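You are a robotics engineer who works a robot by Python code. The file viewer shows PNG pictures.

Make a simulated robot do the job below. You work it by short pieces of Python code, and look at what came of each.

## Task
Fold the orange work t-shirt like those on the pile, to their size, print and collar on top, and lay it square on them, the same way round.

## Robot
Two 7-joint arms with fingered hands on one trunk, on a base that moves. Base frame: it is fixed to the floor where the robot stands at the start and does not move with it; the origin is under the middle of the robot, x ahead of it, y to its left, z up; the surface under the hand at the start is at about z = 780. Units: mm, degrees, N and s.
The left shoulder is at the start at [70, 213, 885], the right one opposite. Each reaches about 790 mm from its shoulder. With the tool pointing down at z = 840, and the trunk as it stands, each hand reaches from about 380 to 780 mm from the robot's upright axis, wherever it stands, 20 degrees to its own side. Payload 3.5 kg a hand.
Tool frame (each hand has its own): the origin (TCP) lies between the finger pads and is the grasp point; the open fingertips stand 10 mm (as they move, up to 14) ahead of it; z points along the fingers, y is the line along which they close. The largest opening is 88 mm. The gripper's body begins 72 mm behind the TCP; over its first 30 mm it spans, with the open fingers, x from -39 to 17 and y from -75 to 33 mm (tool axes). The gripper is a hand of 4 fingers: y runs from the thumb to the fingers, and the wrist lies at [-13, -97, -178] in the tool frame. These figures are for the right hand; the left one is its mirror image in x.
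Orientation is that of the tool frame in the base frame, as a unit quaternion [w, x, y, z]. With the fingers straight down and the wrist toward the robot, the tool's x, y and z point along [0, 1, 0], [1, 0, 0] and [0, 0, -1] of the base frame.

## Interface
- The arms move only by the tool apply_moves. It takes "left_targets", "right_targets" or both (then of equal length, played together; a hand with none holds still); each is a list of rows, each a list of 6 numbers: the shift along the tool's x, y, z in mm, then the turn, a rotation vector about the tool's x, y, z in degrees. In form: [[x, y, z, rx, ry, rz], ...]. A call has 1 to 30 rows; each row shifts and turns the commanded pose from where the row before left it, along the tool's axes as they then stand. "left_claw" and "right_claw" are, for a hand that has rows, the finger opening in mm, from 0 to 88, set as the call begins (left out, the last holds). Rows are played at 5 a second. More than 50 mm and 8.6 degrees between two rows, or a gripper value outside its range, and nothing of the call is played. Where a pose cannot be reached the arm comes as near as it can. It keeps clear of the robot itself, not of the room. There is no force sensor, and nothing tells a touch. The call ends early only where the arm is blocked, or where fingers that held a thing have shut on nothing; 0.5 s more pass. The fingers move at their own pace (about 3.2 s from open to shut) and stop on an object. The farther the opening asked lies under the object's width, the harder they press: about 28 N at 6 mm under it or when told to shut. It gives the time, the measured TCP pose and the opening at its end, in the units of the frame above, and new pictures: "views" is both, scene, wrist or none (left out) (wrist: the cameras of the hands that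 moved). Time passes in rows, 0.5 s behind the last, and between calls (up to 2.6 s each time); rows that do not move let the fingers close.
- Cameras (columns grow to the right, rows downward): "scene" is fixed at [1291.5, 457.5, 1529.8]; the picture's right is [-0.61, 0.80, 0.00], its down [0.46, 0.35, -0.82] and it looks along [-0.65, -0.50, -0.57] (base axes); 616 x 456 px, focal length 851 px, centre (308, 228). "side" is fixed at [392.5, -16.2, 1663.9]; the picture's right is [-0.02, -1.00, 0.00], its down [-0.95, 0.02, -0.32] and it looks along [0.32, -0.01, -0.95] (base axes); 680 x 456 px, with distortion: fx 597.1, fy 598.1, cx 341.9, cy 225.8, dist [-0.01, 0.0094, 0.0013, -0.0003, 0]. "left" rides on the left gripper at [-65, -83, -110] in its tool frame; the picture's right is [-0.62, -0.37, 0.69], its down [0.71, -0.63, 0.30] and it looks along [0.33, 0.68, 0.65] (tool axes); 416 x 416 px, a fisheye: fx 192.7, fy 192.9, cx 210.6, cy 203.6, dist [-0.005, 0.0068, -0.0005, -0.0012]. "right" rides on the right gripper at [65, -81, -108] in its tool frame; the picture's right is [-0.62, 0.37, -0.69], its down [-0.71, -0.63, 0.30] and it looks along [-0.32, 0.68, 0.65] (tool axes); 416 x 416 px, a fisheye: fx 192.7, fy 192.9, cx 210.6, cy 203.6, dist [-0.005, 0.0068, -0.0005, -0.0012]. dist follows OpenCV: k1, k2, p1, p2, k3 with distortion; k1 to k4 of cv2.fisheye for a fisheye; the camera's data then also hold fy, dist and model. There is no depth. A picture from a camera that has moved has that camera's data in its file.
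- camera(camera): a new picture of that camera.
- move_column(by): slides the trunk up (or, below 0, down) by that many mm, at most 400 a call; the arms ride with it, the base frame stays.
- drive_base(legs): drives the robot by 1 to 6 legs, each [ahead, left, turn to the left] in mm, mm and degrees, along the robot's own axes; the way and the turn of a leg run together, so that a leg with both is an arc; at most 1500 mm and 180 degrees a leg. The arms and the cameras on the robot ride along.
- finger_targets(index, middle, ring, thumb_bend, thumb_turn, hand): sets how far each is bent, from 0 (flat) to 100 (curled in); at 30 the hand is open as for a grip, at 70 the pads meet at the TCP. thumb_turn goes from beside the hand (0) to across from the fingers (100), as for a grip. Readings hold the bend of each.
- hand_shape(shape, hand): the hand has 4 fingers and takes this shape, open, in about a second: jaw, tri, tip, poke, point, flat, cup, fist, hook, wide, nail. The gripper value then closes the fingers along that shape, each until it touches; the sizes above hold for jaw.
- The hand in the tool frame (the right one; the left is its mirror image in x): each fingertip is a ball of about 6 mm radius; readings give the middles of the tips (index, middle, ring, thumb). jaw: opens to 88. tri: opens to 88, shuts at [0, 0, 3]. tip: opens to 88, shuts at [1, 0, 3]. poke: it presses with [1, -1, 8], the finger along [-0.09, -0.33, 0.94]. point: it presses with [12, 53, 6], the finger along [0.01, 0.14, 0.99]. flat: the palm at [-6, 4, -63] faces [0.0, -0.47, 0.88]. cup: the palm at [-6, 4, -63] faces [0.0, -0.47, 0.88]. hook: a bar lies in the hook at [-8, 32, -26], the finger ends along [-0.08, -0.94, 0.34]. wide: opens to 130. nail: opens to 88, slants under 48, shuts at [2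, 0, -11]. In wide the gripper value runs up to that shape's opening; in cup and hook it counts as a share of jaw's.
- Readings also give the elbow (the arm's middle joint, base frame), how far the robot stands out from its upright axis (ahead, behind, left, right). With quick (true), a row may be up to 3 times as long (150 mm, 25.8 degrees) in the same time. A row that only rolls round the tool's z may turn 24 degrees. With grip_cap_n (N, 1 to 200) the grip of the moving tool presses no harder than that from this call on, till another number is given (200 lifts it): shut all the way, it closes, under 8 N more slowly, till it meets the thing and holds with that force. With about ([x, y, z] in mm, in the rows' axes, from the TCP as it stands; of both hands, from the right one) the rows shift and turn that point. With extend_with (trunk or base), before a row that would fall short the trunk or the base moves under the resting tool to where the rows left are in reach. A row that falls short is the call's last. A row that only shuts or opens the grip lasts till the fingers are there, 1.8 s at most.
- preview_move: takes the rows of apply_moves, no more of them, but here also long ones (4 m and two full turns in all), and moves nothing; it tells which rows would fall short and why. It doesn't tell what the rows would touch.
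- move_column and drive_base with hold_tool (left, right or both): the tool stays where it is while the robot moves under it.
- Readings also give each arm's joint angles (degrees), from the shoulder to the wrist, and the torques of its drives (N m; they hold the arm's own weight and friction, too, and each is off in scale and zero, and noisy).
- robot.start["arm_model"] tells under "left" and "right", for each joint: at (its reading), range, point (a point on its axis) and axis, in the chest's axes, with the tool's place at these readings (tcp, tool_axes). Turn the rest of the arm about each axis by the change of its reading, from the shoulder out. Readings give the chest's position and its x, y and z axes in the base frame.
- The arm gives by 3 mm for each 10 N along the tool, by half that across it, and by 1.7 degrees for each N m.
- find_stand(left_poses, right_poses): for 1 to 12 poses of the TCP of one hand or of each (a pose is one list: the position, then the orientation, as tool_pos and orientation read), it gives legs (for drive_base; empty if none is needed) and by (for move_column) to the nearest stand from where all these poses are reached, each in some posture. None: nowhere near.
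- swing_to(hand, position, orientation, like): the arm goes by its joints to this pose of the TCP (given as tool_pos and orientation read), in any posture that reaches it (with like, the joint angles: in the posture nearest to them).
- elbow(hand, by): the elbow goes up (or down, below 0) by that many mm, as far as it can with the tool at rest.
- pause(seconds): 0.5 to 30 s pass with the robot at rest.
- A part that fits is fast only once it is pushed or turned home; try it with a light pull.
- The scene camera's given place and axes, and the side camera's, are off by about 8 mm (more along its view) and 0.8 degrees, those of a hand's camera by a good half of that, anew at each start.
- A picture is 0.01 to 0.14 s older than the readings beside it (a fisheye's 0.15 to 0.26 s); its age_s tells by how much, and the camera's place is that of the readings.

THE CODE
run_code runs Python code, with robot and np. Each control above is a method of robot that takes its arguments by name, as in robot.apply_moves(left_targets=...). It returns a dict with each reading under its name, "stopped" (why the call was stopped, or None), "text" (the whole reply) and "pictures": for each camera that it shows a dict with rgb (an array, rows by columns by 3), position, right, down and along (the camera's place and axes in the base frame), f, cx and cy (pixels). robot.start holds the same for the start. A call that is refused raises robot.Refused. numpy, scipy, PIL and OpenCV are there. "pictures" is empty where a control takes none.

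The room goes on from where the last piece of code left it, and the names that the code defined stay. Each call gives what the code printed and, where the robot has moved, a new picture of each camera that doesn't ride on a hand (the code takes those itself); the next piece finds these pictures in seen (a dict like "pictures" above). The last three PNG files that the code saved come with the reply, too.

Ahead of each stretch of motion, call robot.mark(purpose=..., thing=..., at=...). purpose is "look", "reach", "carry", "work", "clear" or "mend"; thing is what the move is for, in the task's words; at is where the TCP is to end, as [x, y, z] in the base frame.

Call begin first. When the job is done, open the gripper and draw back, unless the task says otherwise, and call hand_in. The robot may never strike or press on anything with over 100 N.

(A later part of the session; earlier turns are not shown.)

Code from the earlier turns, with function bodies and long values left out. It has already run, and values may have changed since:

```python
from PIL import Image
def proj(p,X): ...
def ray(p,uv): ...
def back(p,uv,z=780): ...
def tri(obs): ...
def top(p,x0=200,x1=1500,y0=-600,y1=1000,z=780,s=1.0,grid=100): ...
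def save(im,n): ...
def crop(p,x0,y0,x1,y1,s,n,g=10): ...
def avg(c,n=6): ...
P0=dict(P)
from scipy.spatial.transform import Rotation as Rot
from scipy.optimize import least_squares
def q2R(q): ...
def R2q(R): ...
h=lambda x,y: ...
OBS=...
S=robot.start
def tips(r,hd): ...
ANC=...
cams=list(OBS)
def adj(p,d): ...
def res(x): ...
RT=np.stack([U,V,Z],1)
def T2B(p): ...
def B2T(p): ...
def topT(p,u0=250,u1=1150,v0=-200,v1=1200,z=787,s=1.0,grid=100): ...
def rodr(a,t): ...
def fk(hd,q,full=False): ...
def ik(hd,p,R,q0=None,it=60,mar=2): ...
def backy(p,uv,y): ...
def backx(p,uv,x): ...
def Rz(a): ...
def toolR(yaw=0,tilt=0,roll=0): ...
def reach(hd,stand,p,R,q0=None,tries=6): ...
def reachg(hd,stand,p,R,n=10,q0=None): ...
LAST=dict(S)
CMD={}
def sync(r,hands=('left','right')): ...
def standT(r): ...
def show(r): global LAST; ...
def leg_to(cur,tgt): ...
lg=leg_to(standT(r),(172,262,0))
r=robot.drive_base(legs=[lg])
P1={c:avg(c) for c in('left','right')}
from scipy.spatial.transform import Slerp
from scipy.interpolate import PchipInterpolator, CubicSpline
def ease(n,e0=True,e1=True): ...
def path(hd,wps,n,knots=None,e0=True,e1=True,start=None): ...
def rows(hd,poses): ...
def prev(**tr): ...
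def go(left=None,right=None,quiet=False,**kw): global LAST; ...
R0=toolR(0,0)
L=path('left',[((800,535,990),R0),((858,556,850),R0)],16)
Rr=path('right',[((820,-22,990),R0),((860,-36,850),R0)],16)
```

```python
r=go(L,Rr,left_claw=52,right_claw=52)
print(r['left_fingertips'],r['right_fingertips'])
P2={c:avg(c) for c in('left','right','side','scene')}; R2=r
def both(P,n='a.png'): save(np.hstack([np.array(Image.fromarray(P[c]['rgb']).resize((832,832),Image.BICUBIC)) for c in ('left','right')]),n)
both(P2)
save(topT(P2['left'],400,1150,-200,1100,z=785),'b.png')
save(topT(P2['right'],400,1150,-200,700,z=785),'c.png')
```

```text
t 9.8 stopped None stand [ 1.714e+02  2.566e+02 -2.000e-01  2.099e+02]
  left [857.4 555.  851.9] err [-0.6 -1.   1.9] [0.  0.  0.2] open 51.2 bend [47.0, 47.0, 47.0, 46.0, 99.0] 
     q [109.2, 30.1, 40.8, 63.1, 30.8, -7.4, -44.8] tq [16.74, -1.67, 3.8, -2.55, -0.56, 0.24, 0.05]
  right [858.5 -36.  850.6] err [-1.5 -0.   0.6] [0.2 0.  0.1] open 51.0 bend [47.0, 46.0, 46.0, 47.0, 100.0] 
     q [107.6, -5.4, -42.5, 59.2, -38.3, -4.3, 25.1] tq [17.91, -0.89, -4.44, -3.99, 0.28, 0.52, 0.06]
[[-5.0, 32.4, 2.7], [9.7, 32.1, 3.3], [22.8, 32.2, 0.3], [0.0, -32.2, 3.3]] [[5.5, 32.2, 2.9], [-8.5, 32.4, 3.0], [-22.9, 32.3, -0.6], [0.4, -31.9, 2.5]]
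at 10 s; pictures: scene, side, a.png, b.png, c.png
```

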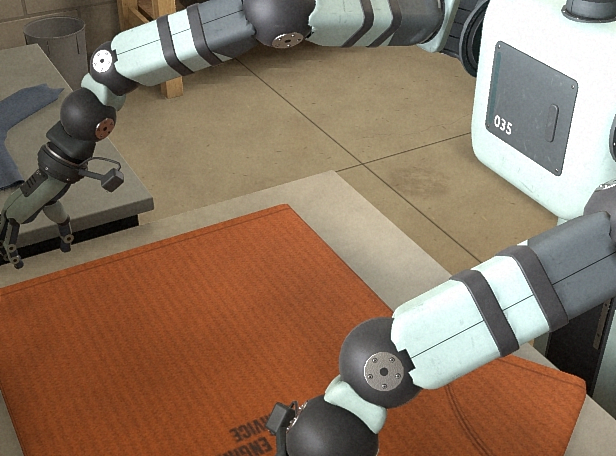

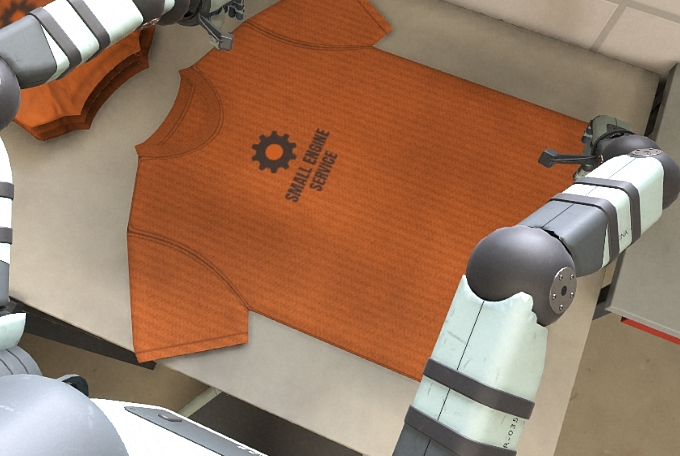

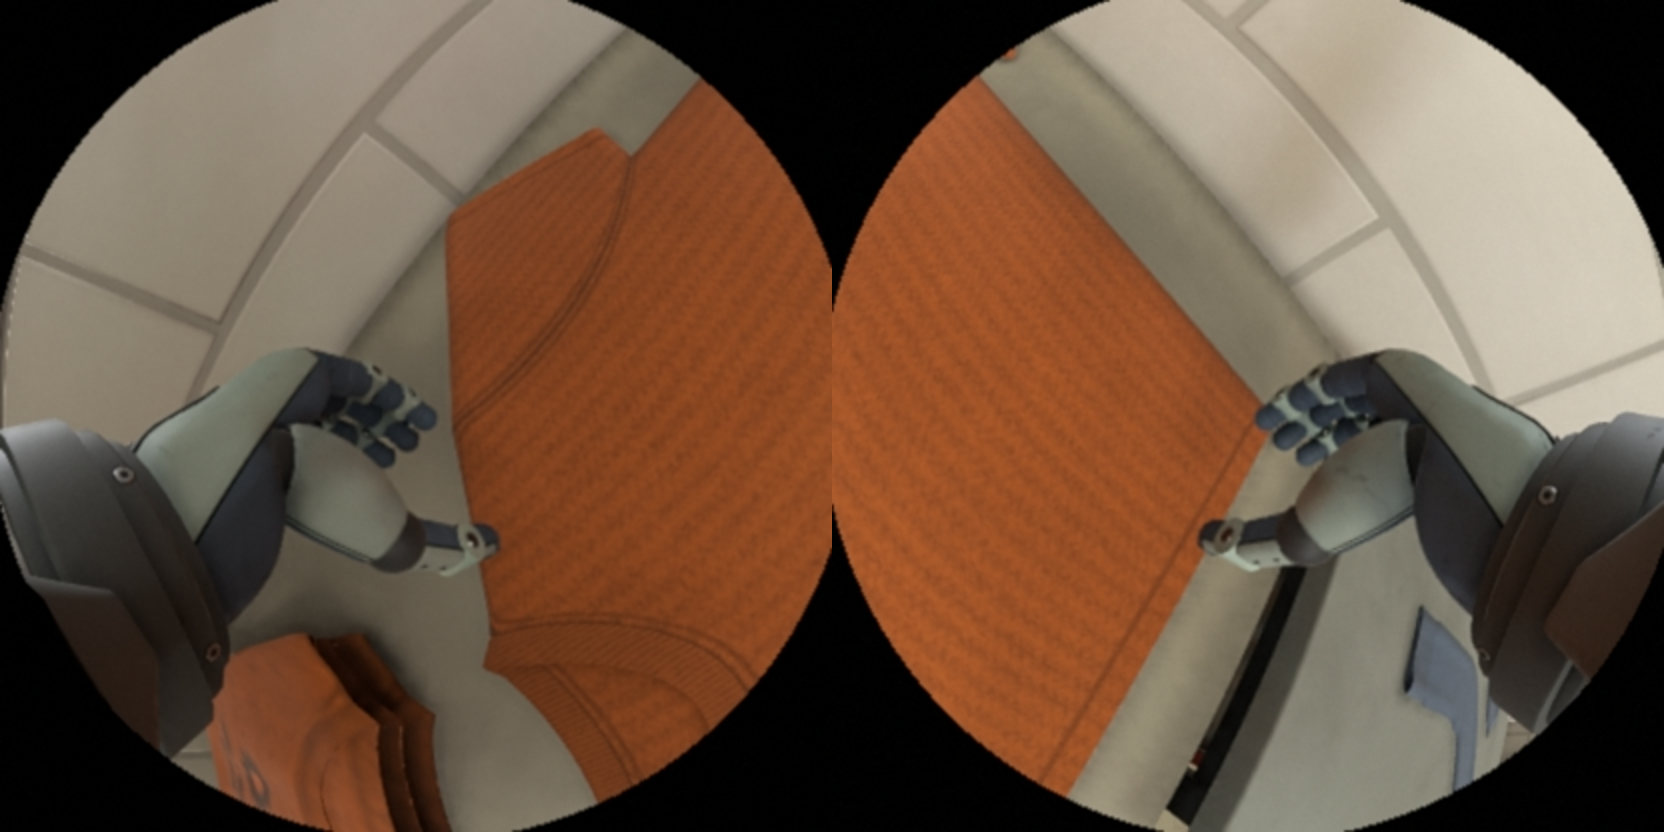

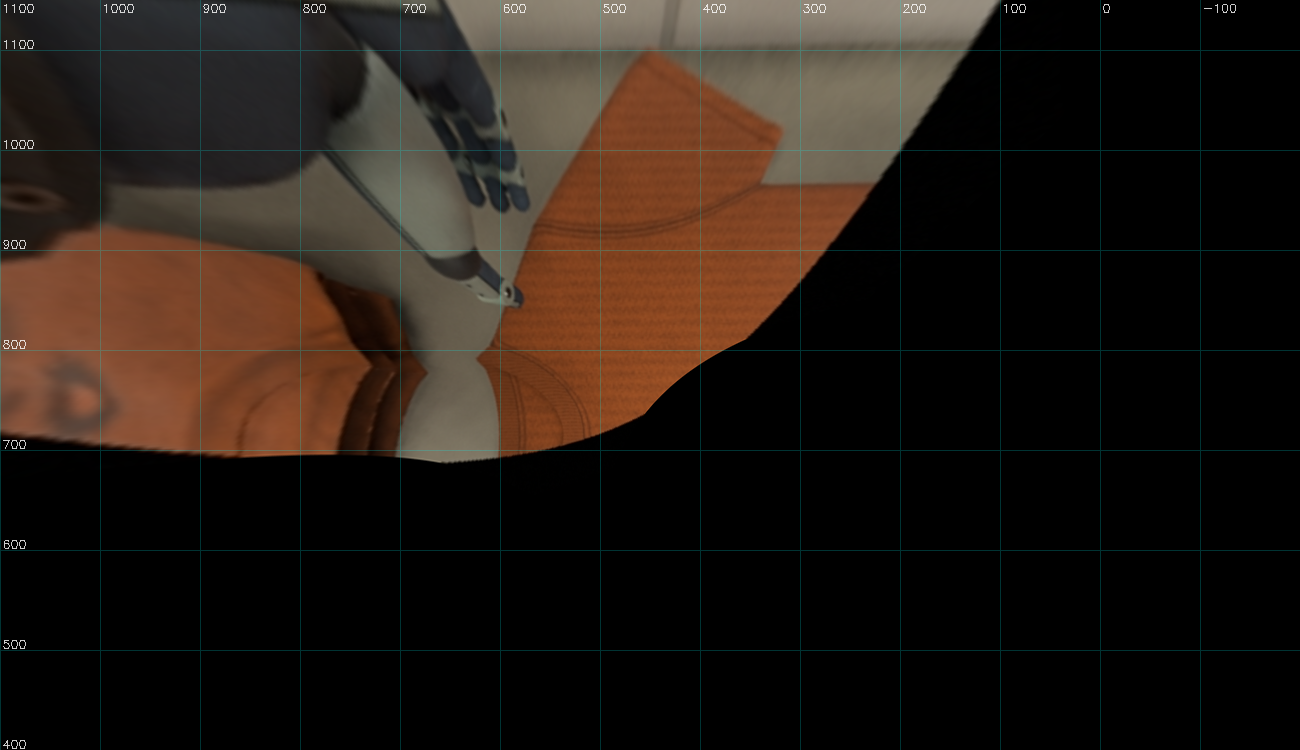

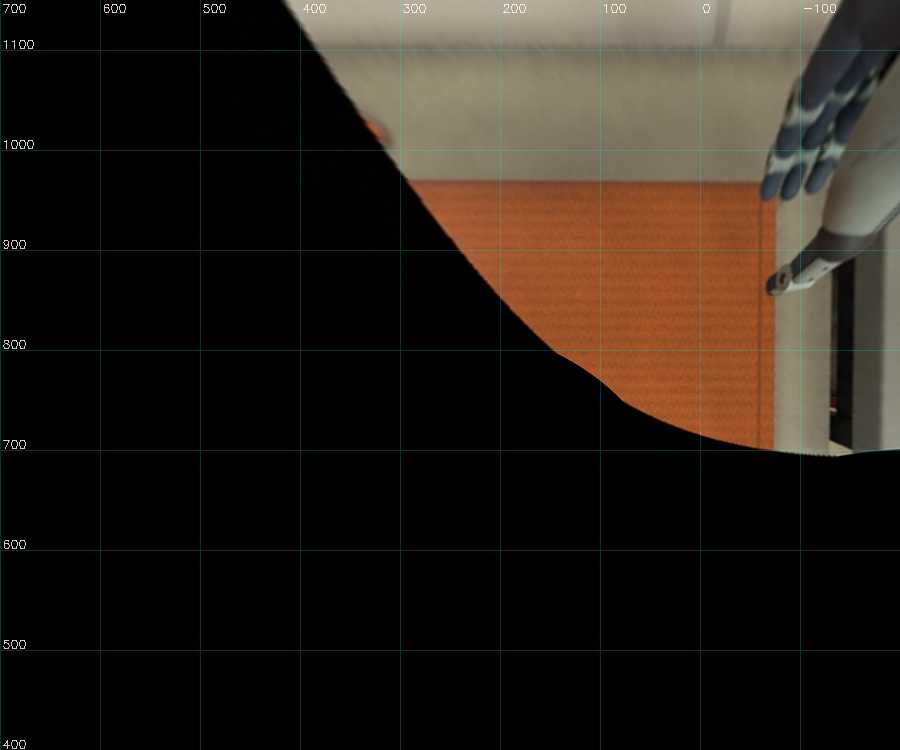

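```python
hr=lambda x,y:h(x-832,y)
VIEWS=[('side',P0['side'],OBS['side']),('scene',P0['scene'],OBS['scene']),('left',P0['left'],OBS['left']),('right',P0['right'],OBS['right']),
('left',P1['left'],dict(g=h(626,458),hf=h(689,187),af=h(563,335),cf=h(507,510),cn=h(554,583),an=h(768,548),sn=h(797,561),shf=h(495,437),shn=h(629,631))),
('right',P1['right'],dict(g=hr(878,328),hf=hr(1164,447),hn=hr(1004,684),af=hr(1015,280),shf=hr(937,208))),
('left',P2['left'],dict(af=h(632,157),cf=h(483,665),shf=h(455,431),nf=h(491,637)))]
VIEWS[0][2].update(shf=h(486,45),shn=h(255,459),nf=h(384,134))
for v_ in VIEWS:
    for k in('sn','sf','tn'): v_[2].pop(k,None)
names=sorted({k for v_ in VIEWS for k in v_[2]})
def adjc(p,d):   # correction in the camera's own axes
    A=np.array([p['right'],p['down'],p['along']]).T
    return adj(p,np.r_[A@d[:3],A@d[3:]])
# fingertips as the hand cameras see them
tl2,tr2=tips(R2,'left'),tips(R2,'right')
print((proj(P2['left'],tl2)*2+.5).round(),(proj(P2['right'],tr2)*2+.5+[832,0]).round())
# edge points in the close right picture: hem edge and far side edge
EDG=[('hem',hr(1075,783)),('hem',hr(1190,580)),('side',hr(990,87)),('side',hr(1250,392))]
def res(x):
    z=x[0]; D=dict(zip(cams,x[1:25].reshape(4,6))); E=x[25:25+18].reshape(6,3); pts=x[43:].reshape(-1,2); r=[]
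    for c in cams:
        k=1 if c in('side','scene') else 0.55
        r+=list(D[c][:3]/(6*k))+list(D[c][3:]/(0.55*k))
    r+=list(E.ravel()/2.0)
    pt=lambda n:pts[names.index(n)]
    for i,(c,p,o) in enumerate(VIEWS):
        q=adjc(p,D[c])
        if i>=2: q['position']=q['position']+E[i-2]
        for n,uv in o.items(): r+=list((proj(q,[*pt(n),z])-uv)/0.7)
    q=adjc(P2['right'],D['right']); q['position']=q['position']+E[5]
    for k,uv in EDG:
        X=back(q,uv,z)[0,:2]; A_,B_=(pt('hn'),pt('hf')) if k=='hem' else (pt('af'),pt('hf')); d=(B_-A_)/np.linalg.norm(B_-A_)
        r.append(((X-A_)@[d[1],-d[0]])/1.2)
    for c,X,uv in ANC: r+=list((proj(adjc(P0[c],D[c]),X)-uv)/4)
    return np.array(r)
x0=np.r_[785,np.zeros(42),np.concatenate([[back(p,o[n])[0,:2] for c,p,o in VIEWS if n in o][0] for n in names])]
sol=least_squares(res,x0); x=sol.x; cov=np.linalg.inv(sol.jac.T@sol.jac)
print('z',x[0],np.sqrt(cov[0,0]),'rms',np.sqrt(np.mean(sol.fun**2)))
DC=dict(zip(cams,x[1:25].reshape(4,6))); print({c:DC[c].round(2) for c in cams}); print(B2T(x[25:43].reshape(6,3)).round(1))
for n,p_ in zip(names,x[43:].reshape(-1,2)): print(n,B2T([*p_,0])[:2].round(1))
def cal(c,p): return adjc(p,DC[c])
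print((proj(cal('left',P2['left']),tl2)*2+.5).round(),(proj(cal('right',P2['right']),tr2)*2+.5+[832,0]).round())
print('scene tips',proj(cal('scene',P2['scene']),tr2).round(1))
crop(P2['scene'],0,190,120,310,8,'a.png')
```

```text
[[418. 418.]
 [399. 441.]
 [378. 458.]
 [476. 544.]] [[1259.  420.]
 [1278.  441.]
 [1302.  461.]
 [1202.  549.]]
z 785.3413932939972 2.5041933743745224 rms 0.655185408157887
{'side': array([-1.52,  2.57, -0.36,  0.17,  0.01,  0.05]), 'scene': array([ 1.63, -6.06, -0.24,  0.16,  0.27,  0.6 ]), 'left': array([-1.5 ,  0.98, -1.26, -0.26,  0.1 ,  0.13]), 'right': array([-1.5 ,  2.71, -9.12, -0.11, -0.33, -0.3 ])}
[[ 0.7  1.  -0.3]
 [-1.1 -1.3  0.4]
 [-0.2  1.1  0.4]
 [-1.7  0.8  1.4]
 [-1.2 -1.3  0.5]
 [ 0.1  0.7 -0.3]]
af [962.9 339.7]
an [463.4 340. ]
cf [789.2 625.8]
cn [634.4 625.2]
g [711.8 413. ]
hf [959.4 -73.8]
hn [465.8 -74.2]
nf [802.  611.2]
shf [920.  567.3]
shn [503.2 566.1]
[[421. 414.]
 [402. 437.]
 [381. 454.]
 [479. 539.]] [[1264.  413.]
 [1282.  433.]
 [1305.  452.]
 [1211.  533.]]
scene tips [[ 18.9 266.5]
 [ 16.2 261.1]
 [ 13.2 253.3]
 [ 65.3 250.1]]
at 10 s; pictures: a.png
```

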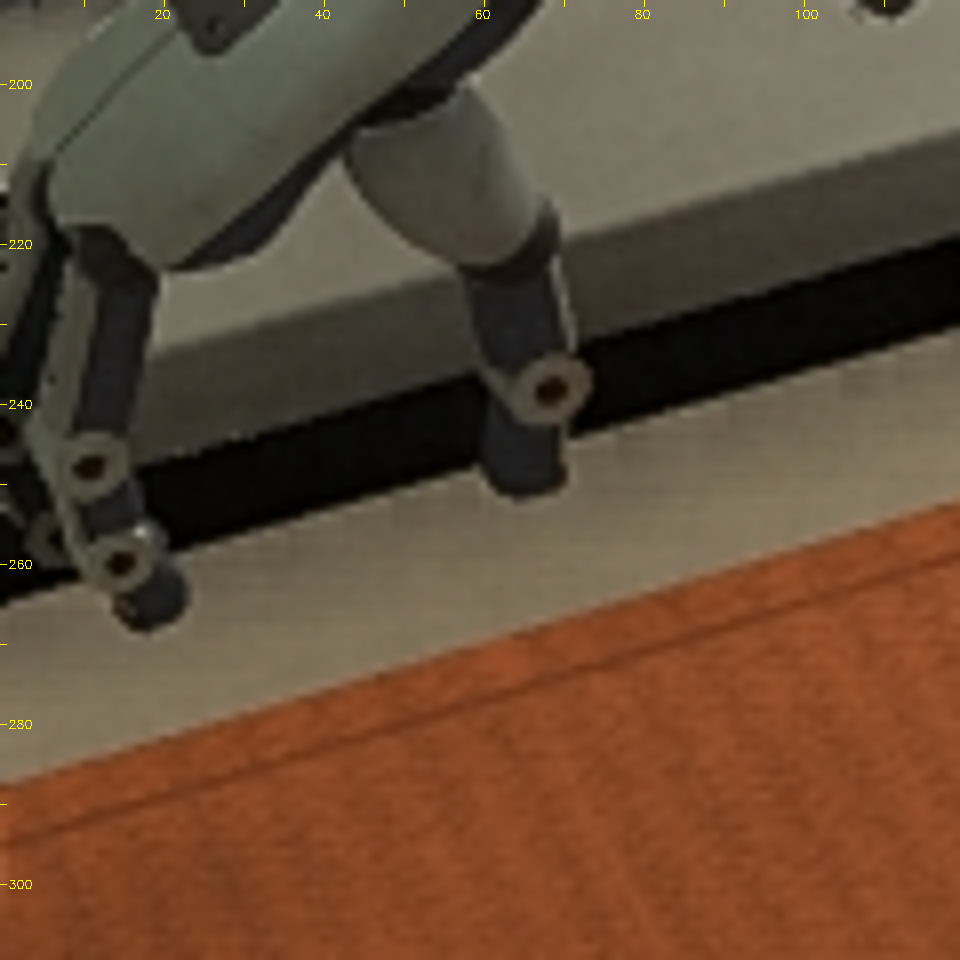

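```python
def brief(r):
    s=''
    for hd in('left','right'):
        p=B2T(r[hd+'_tool_pos']); s+=f"{hd[0]} cmd z {CMD[hd][0][2]:.1f} err {(p-CMD[hd][0]).round(1)} op {r[hd+'_opening']} tipz {[t[2] for t in r[hd+'_fingertips']]} tq {r[hd+'_joint torques']}\n"
    print(s,end='')
GL=np.array([857,553.]); GR=np.array([857.5,-42.])
r=go(path('left',[((*GL,798),R0)],5),path('right',[((*GR,798),R0)],5),quiet=True); brief(r)
for z in (795,792):
    r=go([((*GL,z),R0)],[((*GR,z),R0)],quiet=True); brief(r)
P3={c:avg(c,3) for c in('left','right')}; both(P3)
```

```text
l cmd z 798.0 err [-1.2 -1.2  1.1] op 51.2 tipz [2.7, 3.3, 0.3, 3.3] tq [16.66, -1.5, 3.76, -3.08, -0.69, 0.41, 0.06]
r cmd z 798.0 err [-1.1 -0.1  1.4] op 51.0 tipz [2.9, 3.0, -0.6, 2.5] tq [17.08, -0.26, -3.91, -4.2, 0.36, 0.51, 0.08]
l cmd z 795.0 err [-0.8 -1.5  2.1] op 51.2 tipz [2.7, 3.3, 0.3, 3.3] tq [16.54, -1.58, 3.41, -2.79, -0.71, 0.37, 0.06]
r cmd z 795.0 err [-2.  -0.2  1.4] op 51.0 tipz [2.9, 3.0, -0.6, 2.5] tq [17.11, -0.65, -4.31, -4.24, 0.37, 0.5, 0.06]
l cmd z 792.0 err [-1.2 -1.3  3.8] op 51.7 tipz [2.7, 3.3, 0.3, 3.3] tq [14.62, -1.55, 3.12, -2.43, -0.41, 0.06, 0.03]
r cmd z 792.0 err [-1.5 -0.3  3. ] op 51.0 tipz [3.4, 3.0, -0.6, 1.8] tq [15.36, 0.04, -3.41, -3.57, 0.24, 0.14, 0.08]
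at 12 s; pictures: scene, side, a.png
```

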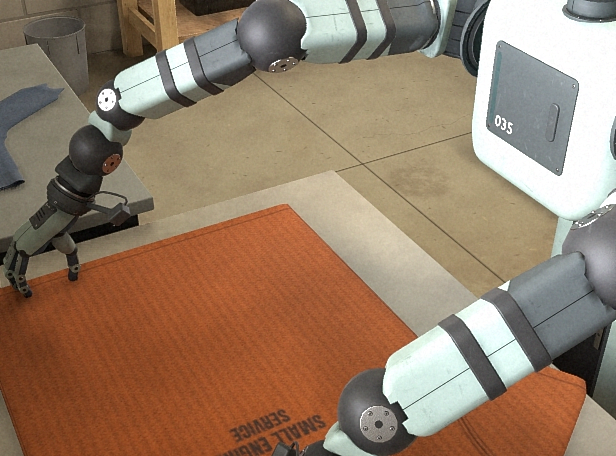

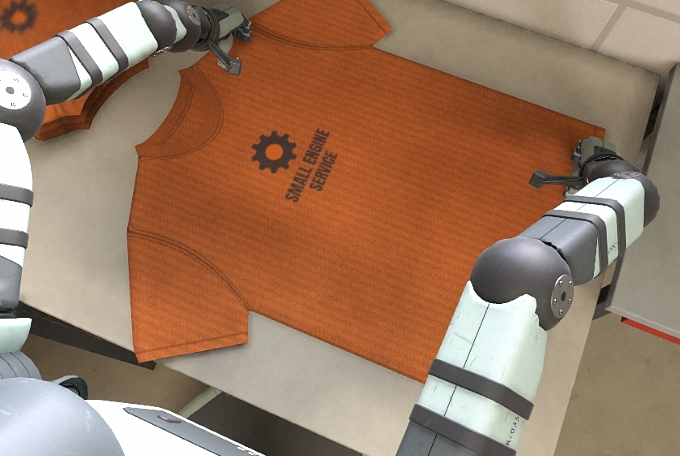

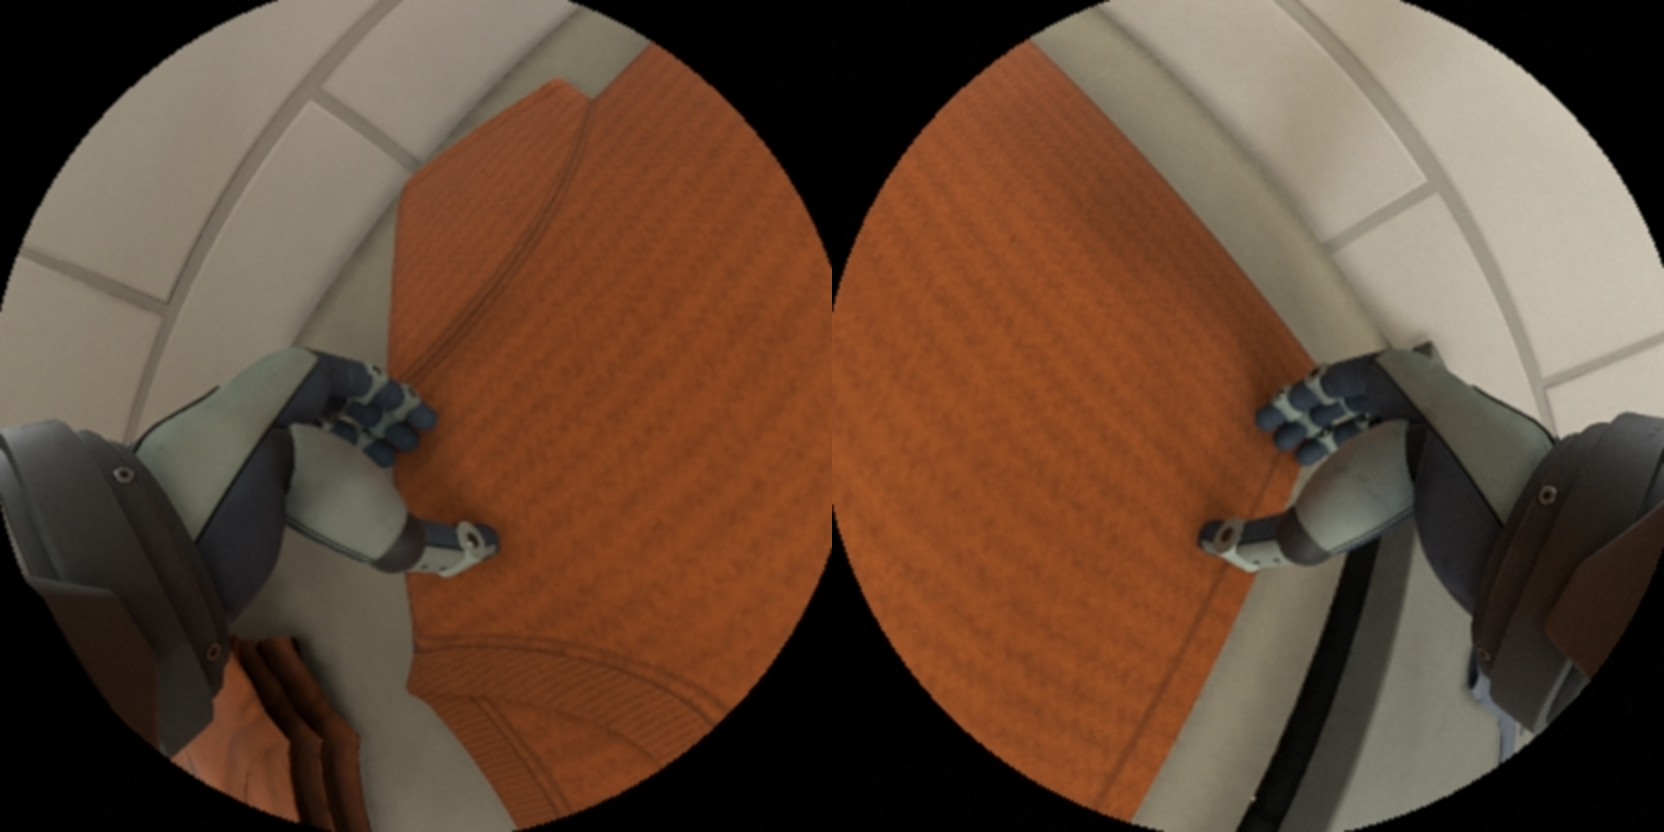

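```python
r=go([((*GL,791),R0)]*11,[((*GR,791),R0)]*11,left_claw=0,right_claw=0); brief(r); print(r['left_fingertips'],r['right_fingertips'])
P3={c:avg(c,3) for c in('left','right')}; both(P3)
```

```text
t 17.3 stopped None stand [ 1.714e+02  2.566e+02 -2.000e-01  2.101e+02]
  left [855.7 551.4 796.2] err [-1.3 -1.6  5.2] [-0.1 -0.1  0.2] open 0.0 bend [69.0, 71.0, 72.0, 69.0, 100.0] 
     q [101.7, 28.5, 40.2, 59.9, 25.4, -4.6, -44.0] tq [14.13, -1.14, 2.55, -1.68, -0.21, 0.01, 0.03]
  right [855.8 -42.1 796.2] err [-1.7 -0.1  5.2] [ 0.1 -0.2  0.1] open 0.0 bend [69.0, 71.0, 72.0, 70.0, 100.0] 
     q [100.5, -3.3, -40.5, 55.4, -34.5, -1.2, 24.4] tq [13.45, -0.69, -3.04, -3.14, 0.12, 0.07, -0.01]
l cmd z 791.0 err [-1.3 -1.6  5.2] op 0.0 tipz [3.9, 3.0, -0.1, 2.5] tq [14.13, -1.14, 2.55, -1.68, -0.21, 0.01, 0.03]
r cmd z 791.0 err [-1.7 -0.1  5.2] op 0.0 tipz [4.2, 4.2, 0.4, 3.5] tq [13.45, -0.69, -3.04, -3.14, 0.12, 0.07, -0.01]
[[-5.0, 3.2, 3.9], [7.6, 2.2, 3.0], [23.7, 0.0, -0.1], [-1.8, -9.6, 2.5]] [[5.1, 2.6, 4.2], [-7.8, 1.9, 4.2], [-22.5, -0.4, 0.4], [0.0, -10.2, 3.5]]
at 18 s; pictures: scene, side, a.png
```

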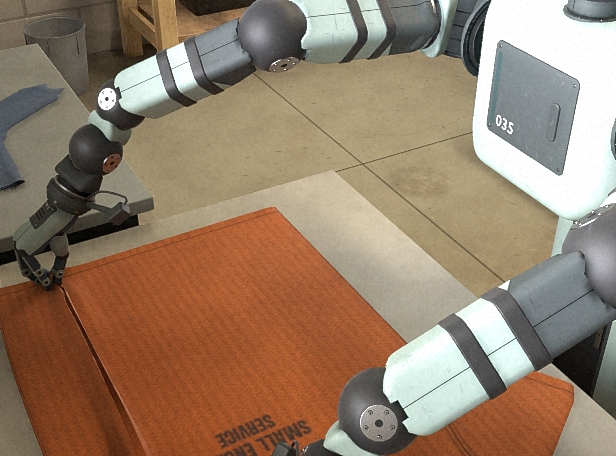

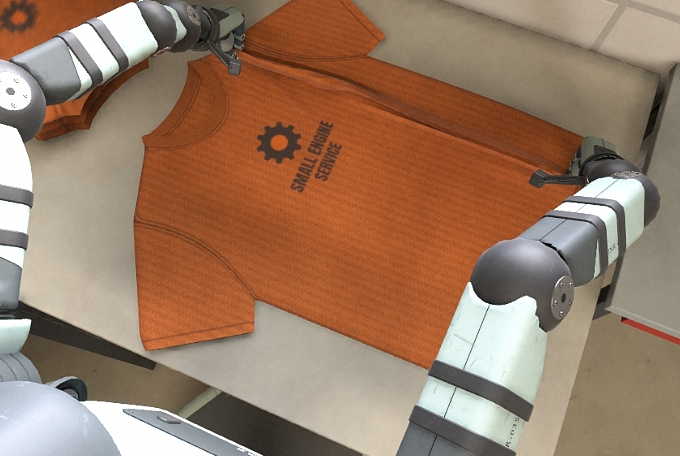

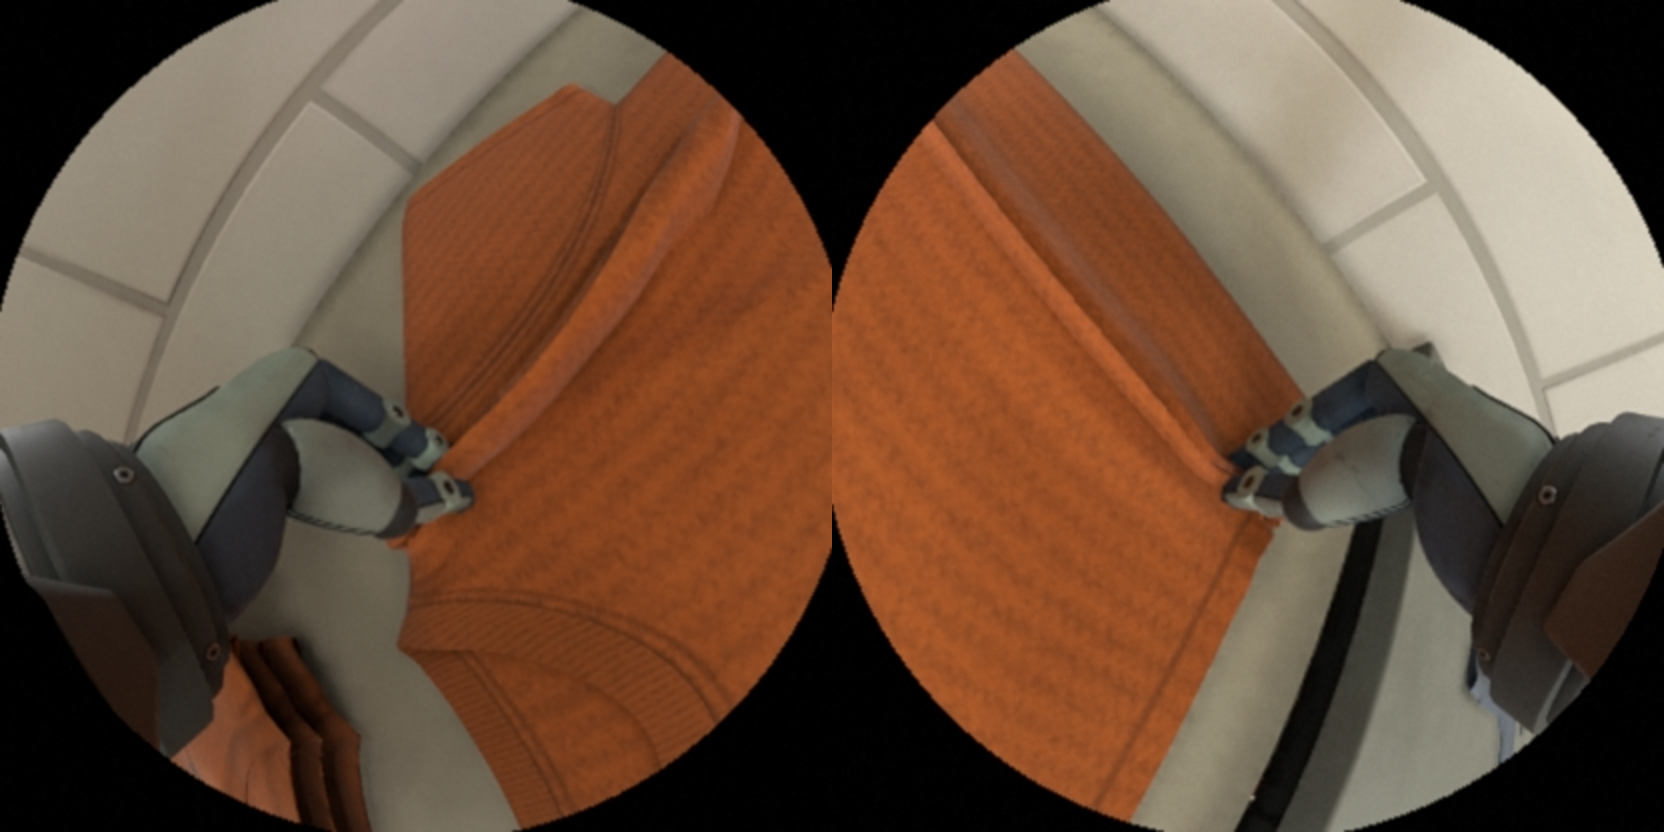

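```python
robot.mark(purpose='work',thing='orange work t-shirt: fold the far side under',at=T2B([856,553,805]).tolist())
def look(n='a.png',k=3):
    P={c:avg(c,k) for c in('left','right')}; both(P,n); return P
L=path('left',[((850,554,812),R0),((795,555,875),R0)],6,e1=True); Rr=path('right',[((850,-43,812),R0),((795,-44,875),R0)],6)
r=go(L,Rr); P3=look()
```

```text
t 19.2 stopped None stand [ 1.714e+02  2.566e+02 -2.000e-01  2.103e+02]
  left [793.8 553.2 876.9] err [-1.2 -1.8  1.9] [ 0.1 -0.1  0.1] open 0.0 bend [69.0, 71.0, 72.0, 69.0, 100.0] 
     q [120.4, 40.9, 41.0, 86.9, 36.5, 3.0, -42.8] tq [14.22, -3.28, 4.87, -2.48, -0.41, 0.37, 0.02]
  right [793.2 -43.9 876.4] err [-1.8  0.1  1.4] [0.2 0.1 0.2] open 0.0 bend [69.0, 71.0, 72.0, 70.0, 100.0] 
     q [117.0, -12.4, -47.0, 83.6, -44.7, 5.6, 16.8] tq [15.76, 0.19, -5.43, -4.04, 0.32, 0.32, 0.07]
at 20 s; pictures: scene, side, a.png
```

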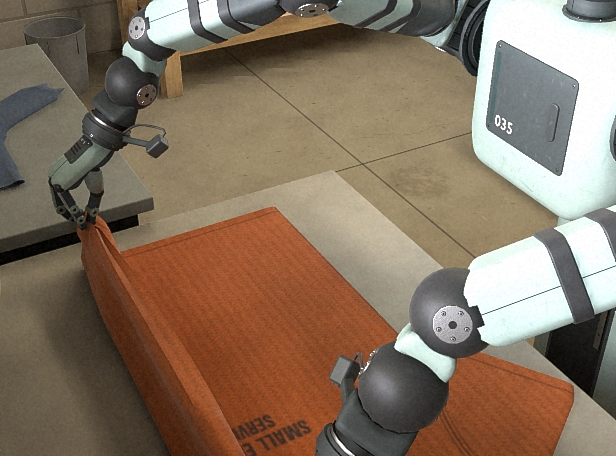

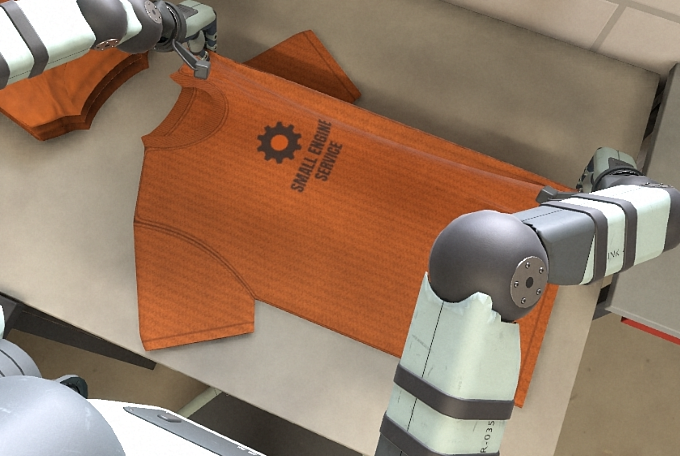

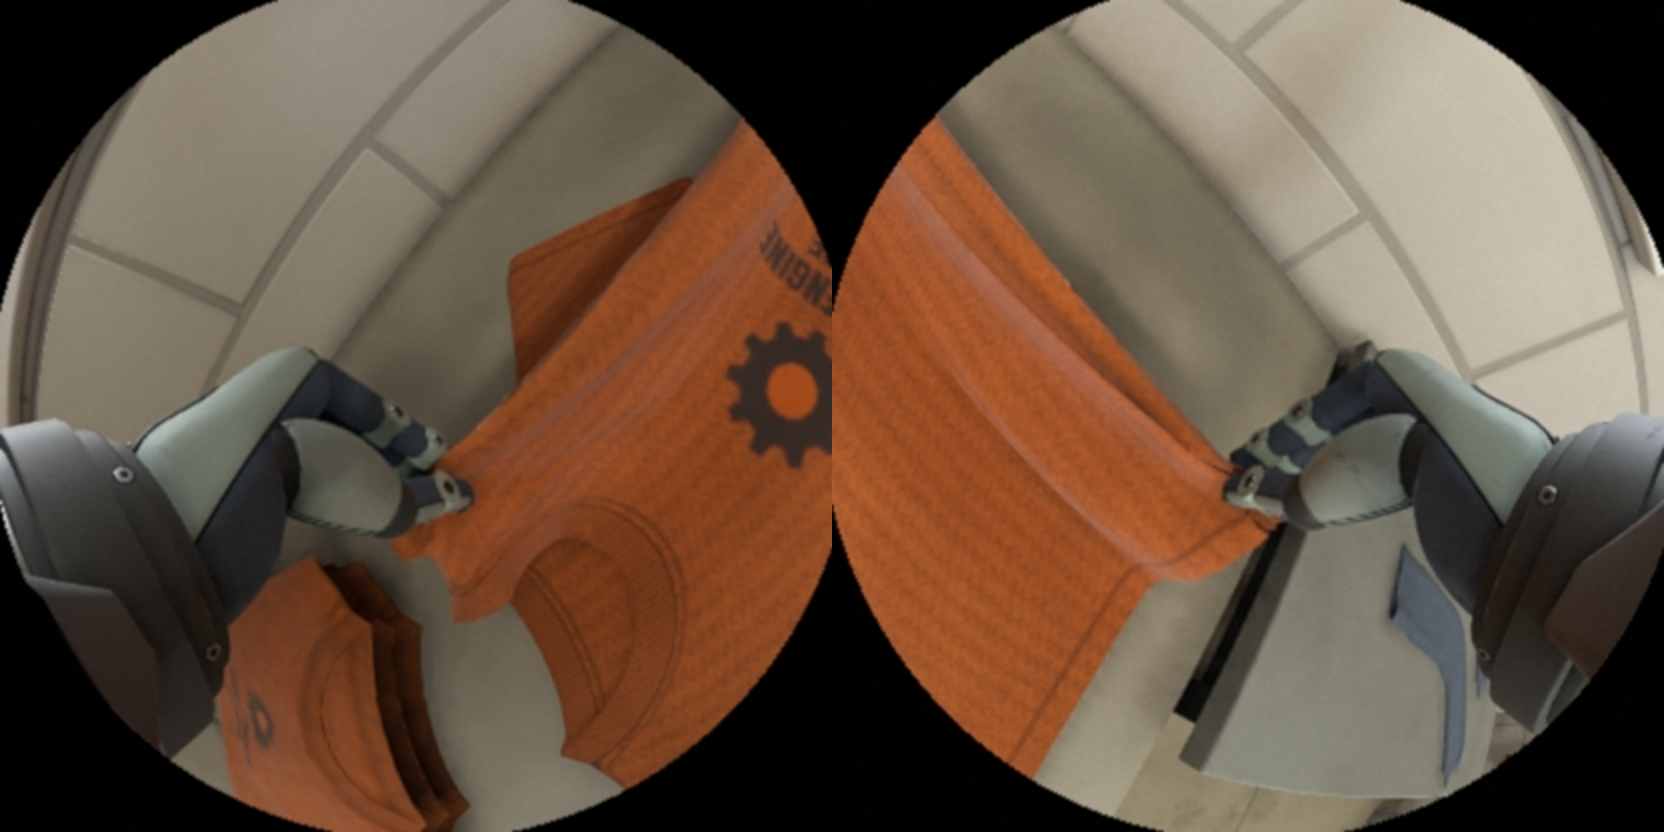

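```python
L=path('left',[((632,555,1035),R0)],9); Rr=path('right',[((632,-44,1035),R0)],9)
pv=prev(left=L,right=Rr)
if 'every row is in reach' in pv['text']:
    r=go(L,Rr); P3=look()
```

```text
left_targets 9 max step 32.2 0.0
right_targets 9 max step 32.2 0.0
every row is in reach
left fingertips at the last pose, as now bent (base frame): [[802.0, 242.0, 1032.0], [807.0, 254.0, 1032.0], [811.0, 268.0, 1036.0], [792.0, 251.0, 1033.0]]
right fingertips at the last pose, as now bent (base frame): [[561.0, -295.0, 1032.0], [555.0, -307.0, 1032.0], [546.0, -319.0, 1035.0], [548.0, -295.0, 1033.0]]
t 22.5 stopped None stand [ 1.714e+02  2.566e+02 -2.000e-01  2.102e+02]
  left [ 629.9  553.8 1035.9] err [-2.1 -1.2  0.9] [ 0.  -0.2  0.1] open 0.0 bend [69.0, 71.0, 72.0, 69.0, 100.0] 
     q [161.8, 58.6, 42.5, 122.2, 66.8, -5.6, -32.3] tq [7.69, -7.55, 5.1, -2.61, -0.39, 0.47, 0.02]
  right [ 630.3  -44.8 1035.6] err [-1.7 -0.8  0.6] [ 0.  -0.2 -0.1] open 0.0 bend [69.0, 71.0, 72.0, 70.0, 100.0] 
     q [161.1, -14.8, -43.1, 122.2, -43.2, -10.7, -8.0] tq [8.26, -0.67, -3.61, -5.11, 0.03, 0.6, 0.05]
at 23 s; pictures: scene, side, a.png
```

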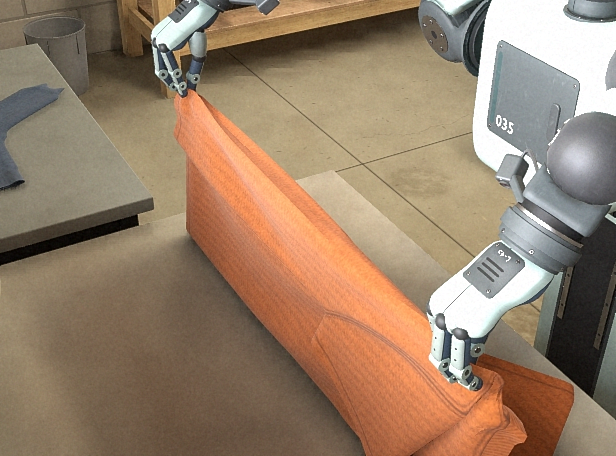

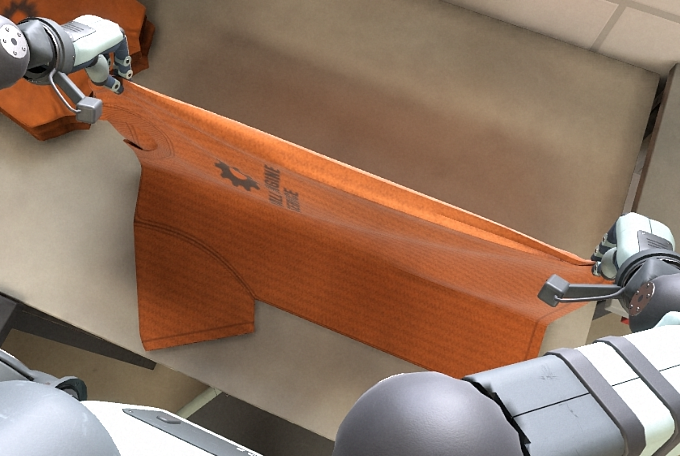

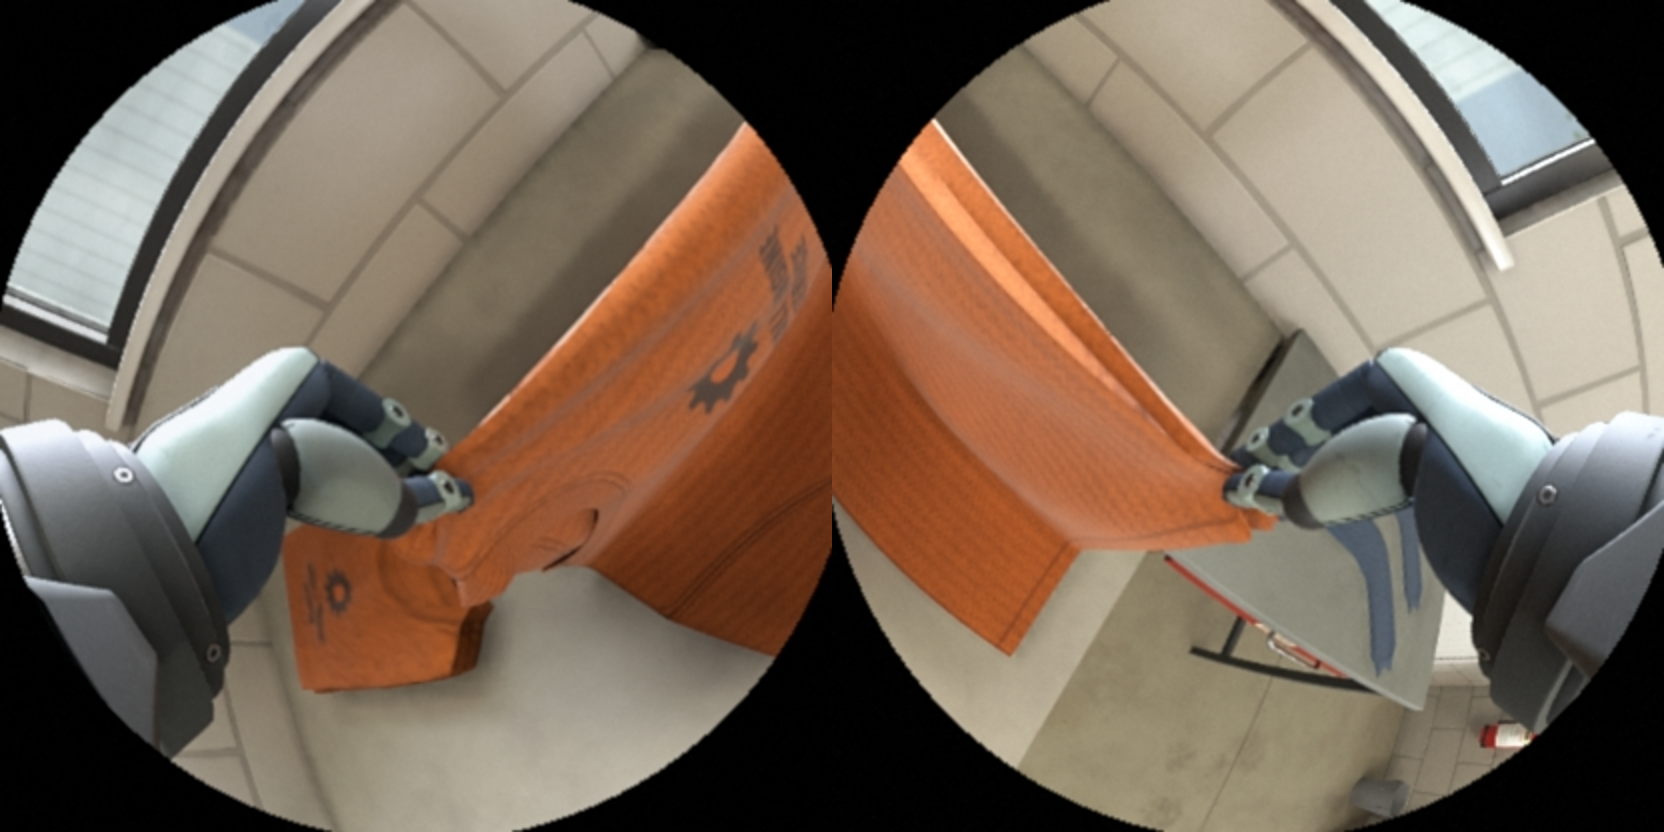

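```python
sc=cal('scene',avg('scene',4))
def backU(p,uv,u):
    d=B2T(ray(p,uv)[0]);o=B2T(p['position']);return (o+d*(u-o[0])/d[0]).round()
for u in(635,650): print(u,[backU(sc,uv,u) for uv in[(311,343),(325,313),(175,137),(365,455),(187,230)]])
print(proj(sc,T2B([[640,452,805],[640,452,785]])))
PL1=cal('left',P3['left'])
save(np.hstack([topT(q,500,1100,600,1200,z=826,grid=50) for q in (PL1,cal('left',P1['left']),cal('side',P0['side']))]),'b.png')
crop(sc,150,60,616,456,3,'a.png',20)
```

```text
635 [array([635., 308., 866.]), array([635., 339., 935.]), array([635., -90., 945.]), array([635., 429., 797.]), array([635., -81., 788.])]
650 [array([650., 335., 895.]), array([650., 365., 960.]), array([650., -46., 970.]), array([650., 450., 829.]), array([650., -38., 819.])]
[[373.01943752 467.21959711]
 [372.31866993 479.41143206]]
at 23 s; pictures: b.png, a.png
```

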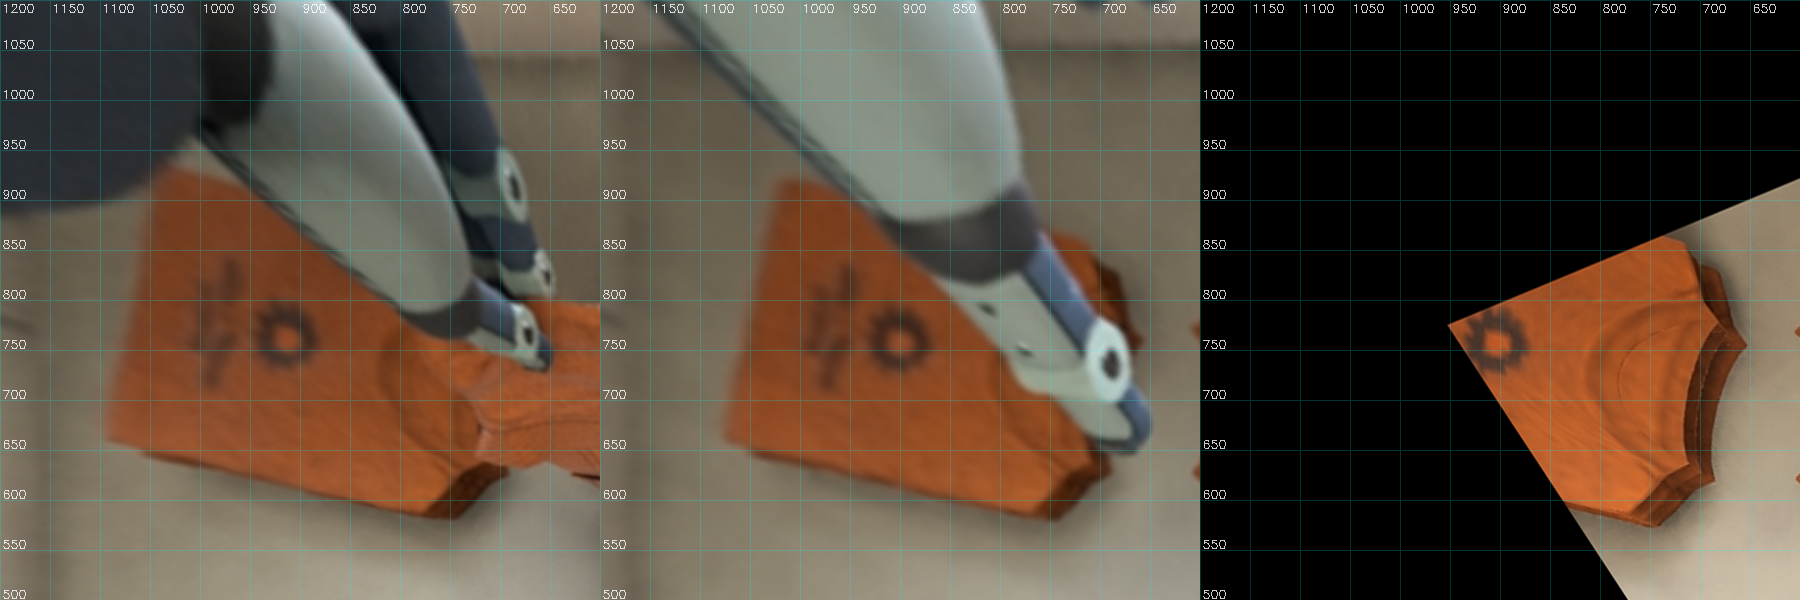

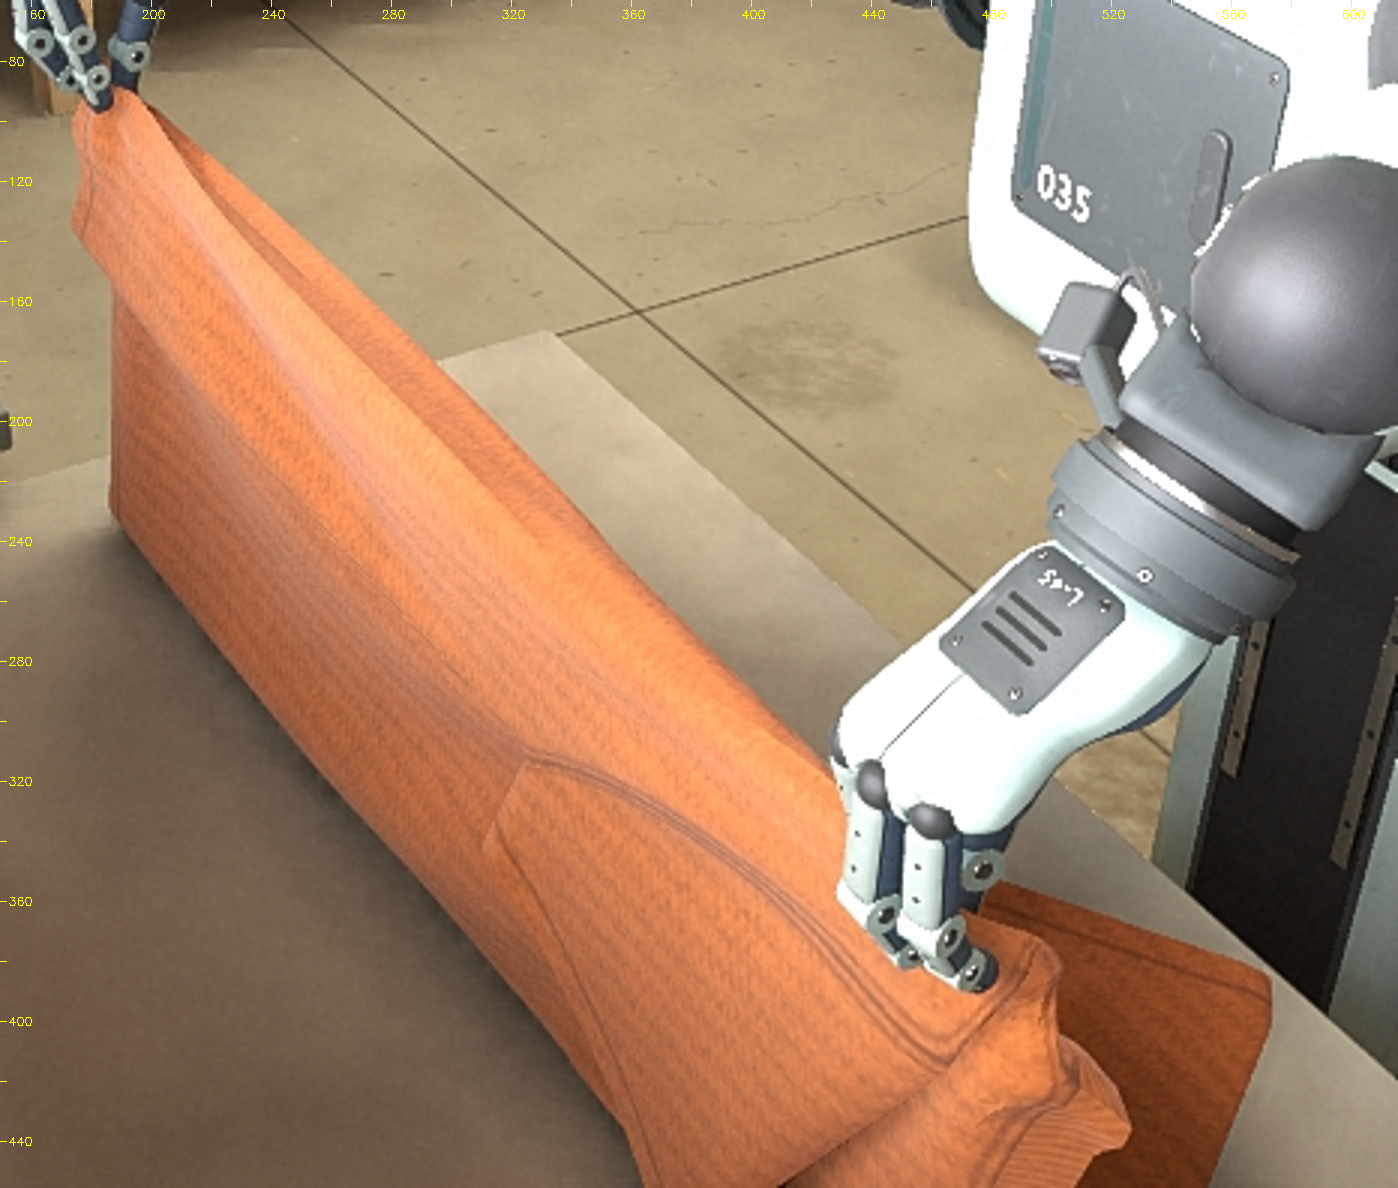

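```python
Rb=toolR(0,-10)
L=path('left',[((752,555,922),toolR(0,-4)),((860,555,804),Rb)],15); Rr=path('right',[((752,-44,922),toolR(0,-4)),((860,-44,804),Rb)],15)
pv=prev(left=L,right=Rr)
if 'every row is in reach' in pv['text']:
    r=go(L,Rr); P3=look()
```

```text
left_targets 15 max step 27.5 1.0
right_targets 15 max step 27.5 1.0
every row is in reach
left fingertips at the last pose, as now bent (base frame): [[1010.0, 149.0, 801.0], [1014.0, 161.0, 801.0], [1019.0, 175.0, 806.0], [1000.0, 157.0, 804.0]]
right fingertips at the last pose, as now bent (base frame): [[769.0, -388.0, 800.0], [763.0, -399.0, 800.0], [754.0, -412.0, 805.0], [757.0, -387.0, 803.0]]
t 27.4 stopped None stand [ 1.714e+02  2.566e+02 -2.000e-01  2.088e+02]
  left [858.  553.4 805.4] err [-2.  -1.6  1.4] [-0.1 -0.2 -0.1] open 0.0 bend [69.0, 71.0, 72.0, 69.0, 100.0] 
     q [99.3, 20.3, 37.9, 42.5, 33.0, -23.7, -45.8] tq [17.86, -0.37, 2.35, -3.36, -0.51, 0.34, 0.0]
  right [858.  -44.  804.4] err [-2.  -0.   0.4] [ 0.3  0.  -0.1] open 0.0 bend [69.0, 71.0, 72.0, 70.0, 100.0] 
     q [100.3, 6.4, -22.1, 40.6, -26.6, -28.2, 14.0] tq [17.58, -0.87, -2.54, -4.88, 0.23, 0.34, 0.07]
at 27 s; pictures: scene, side, a.png
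```

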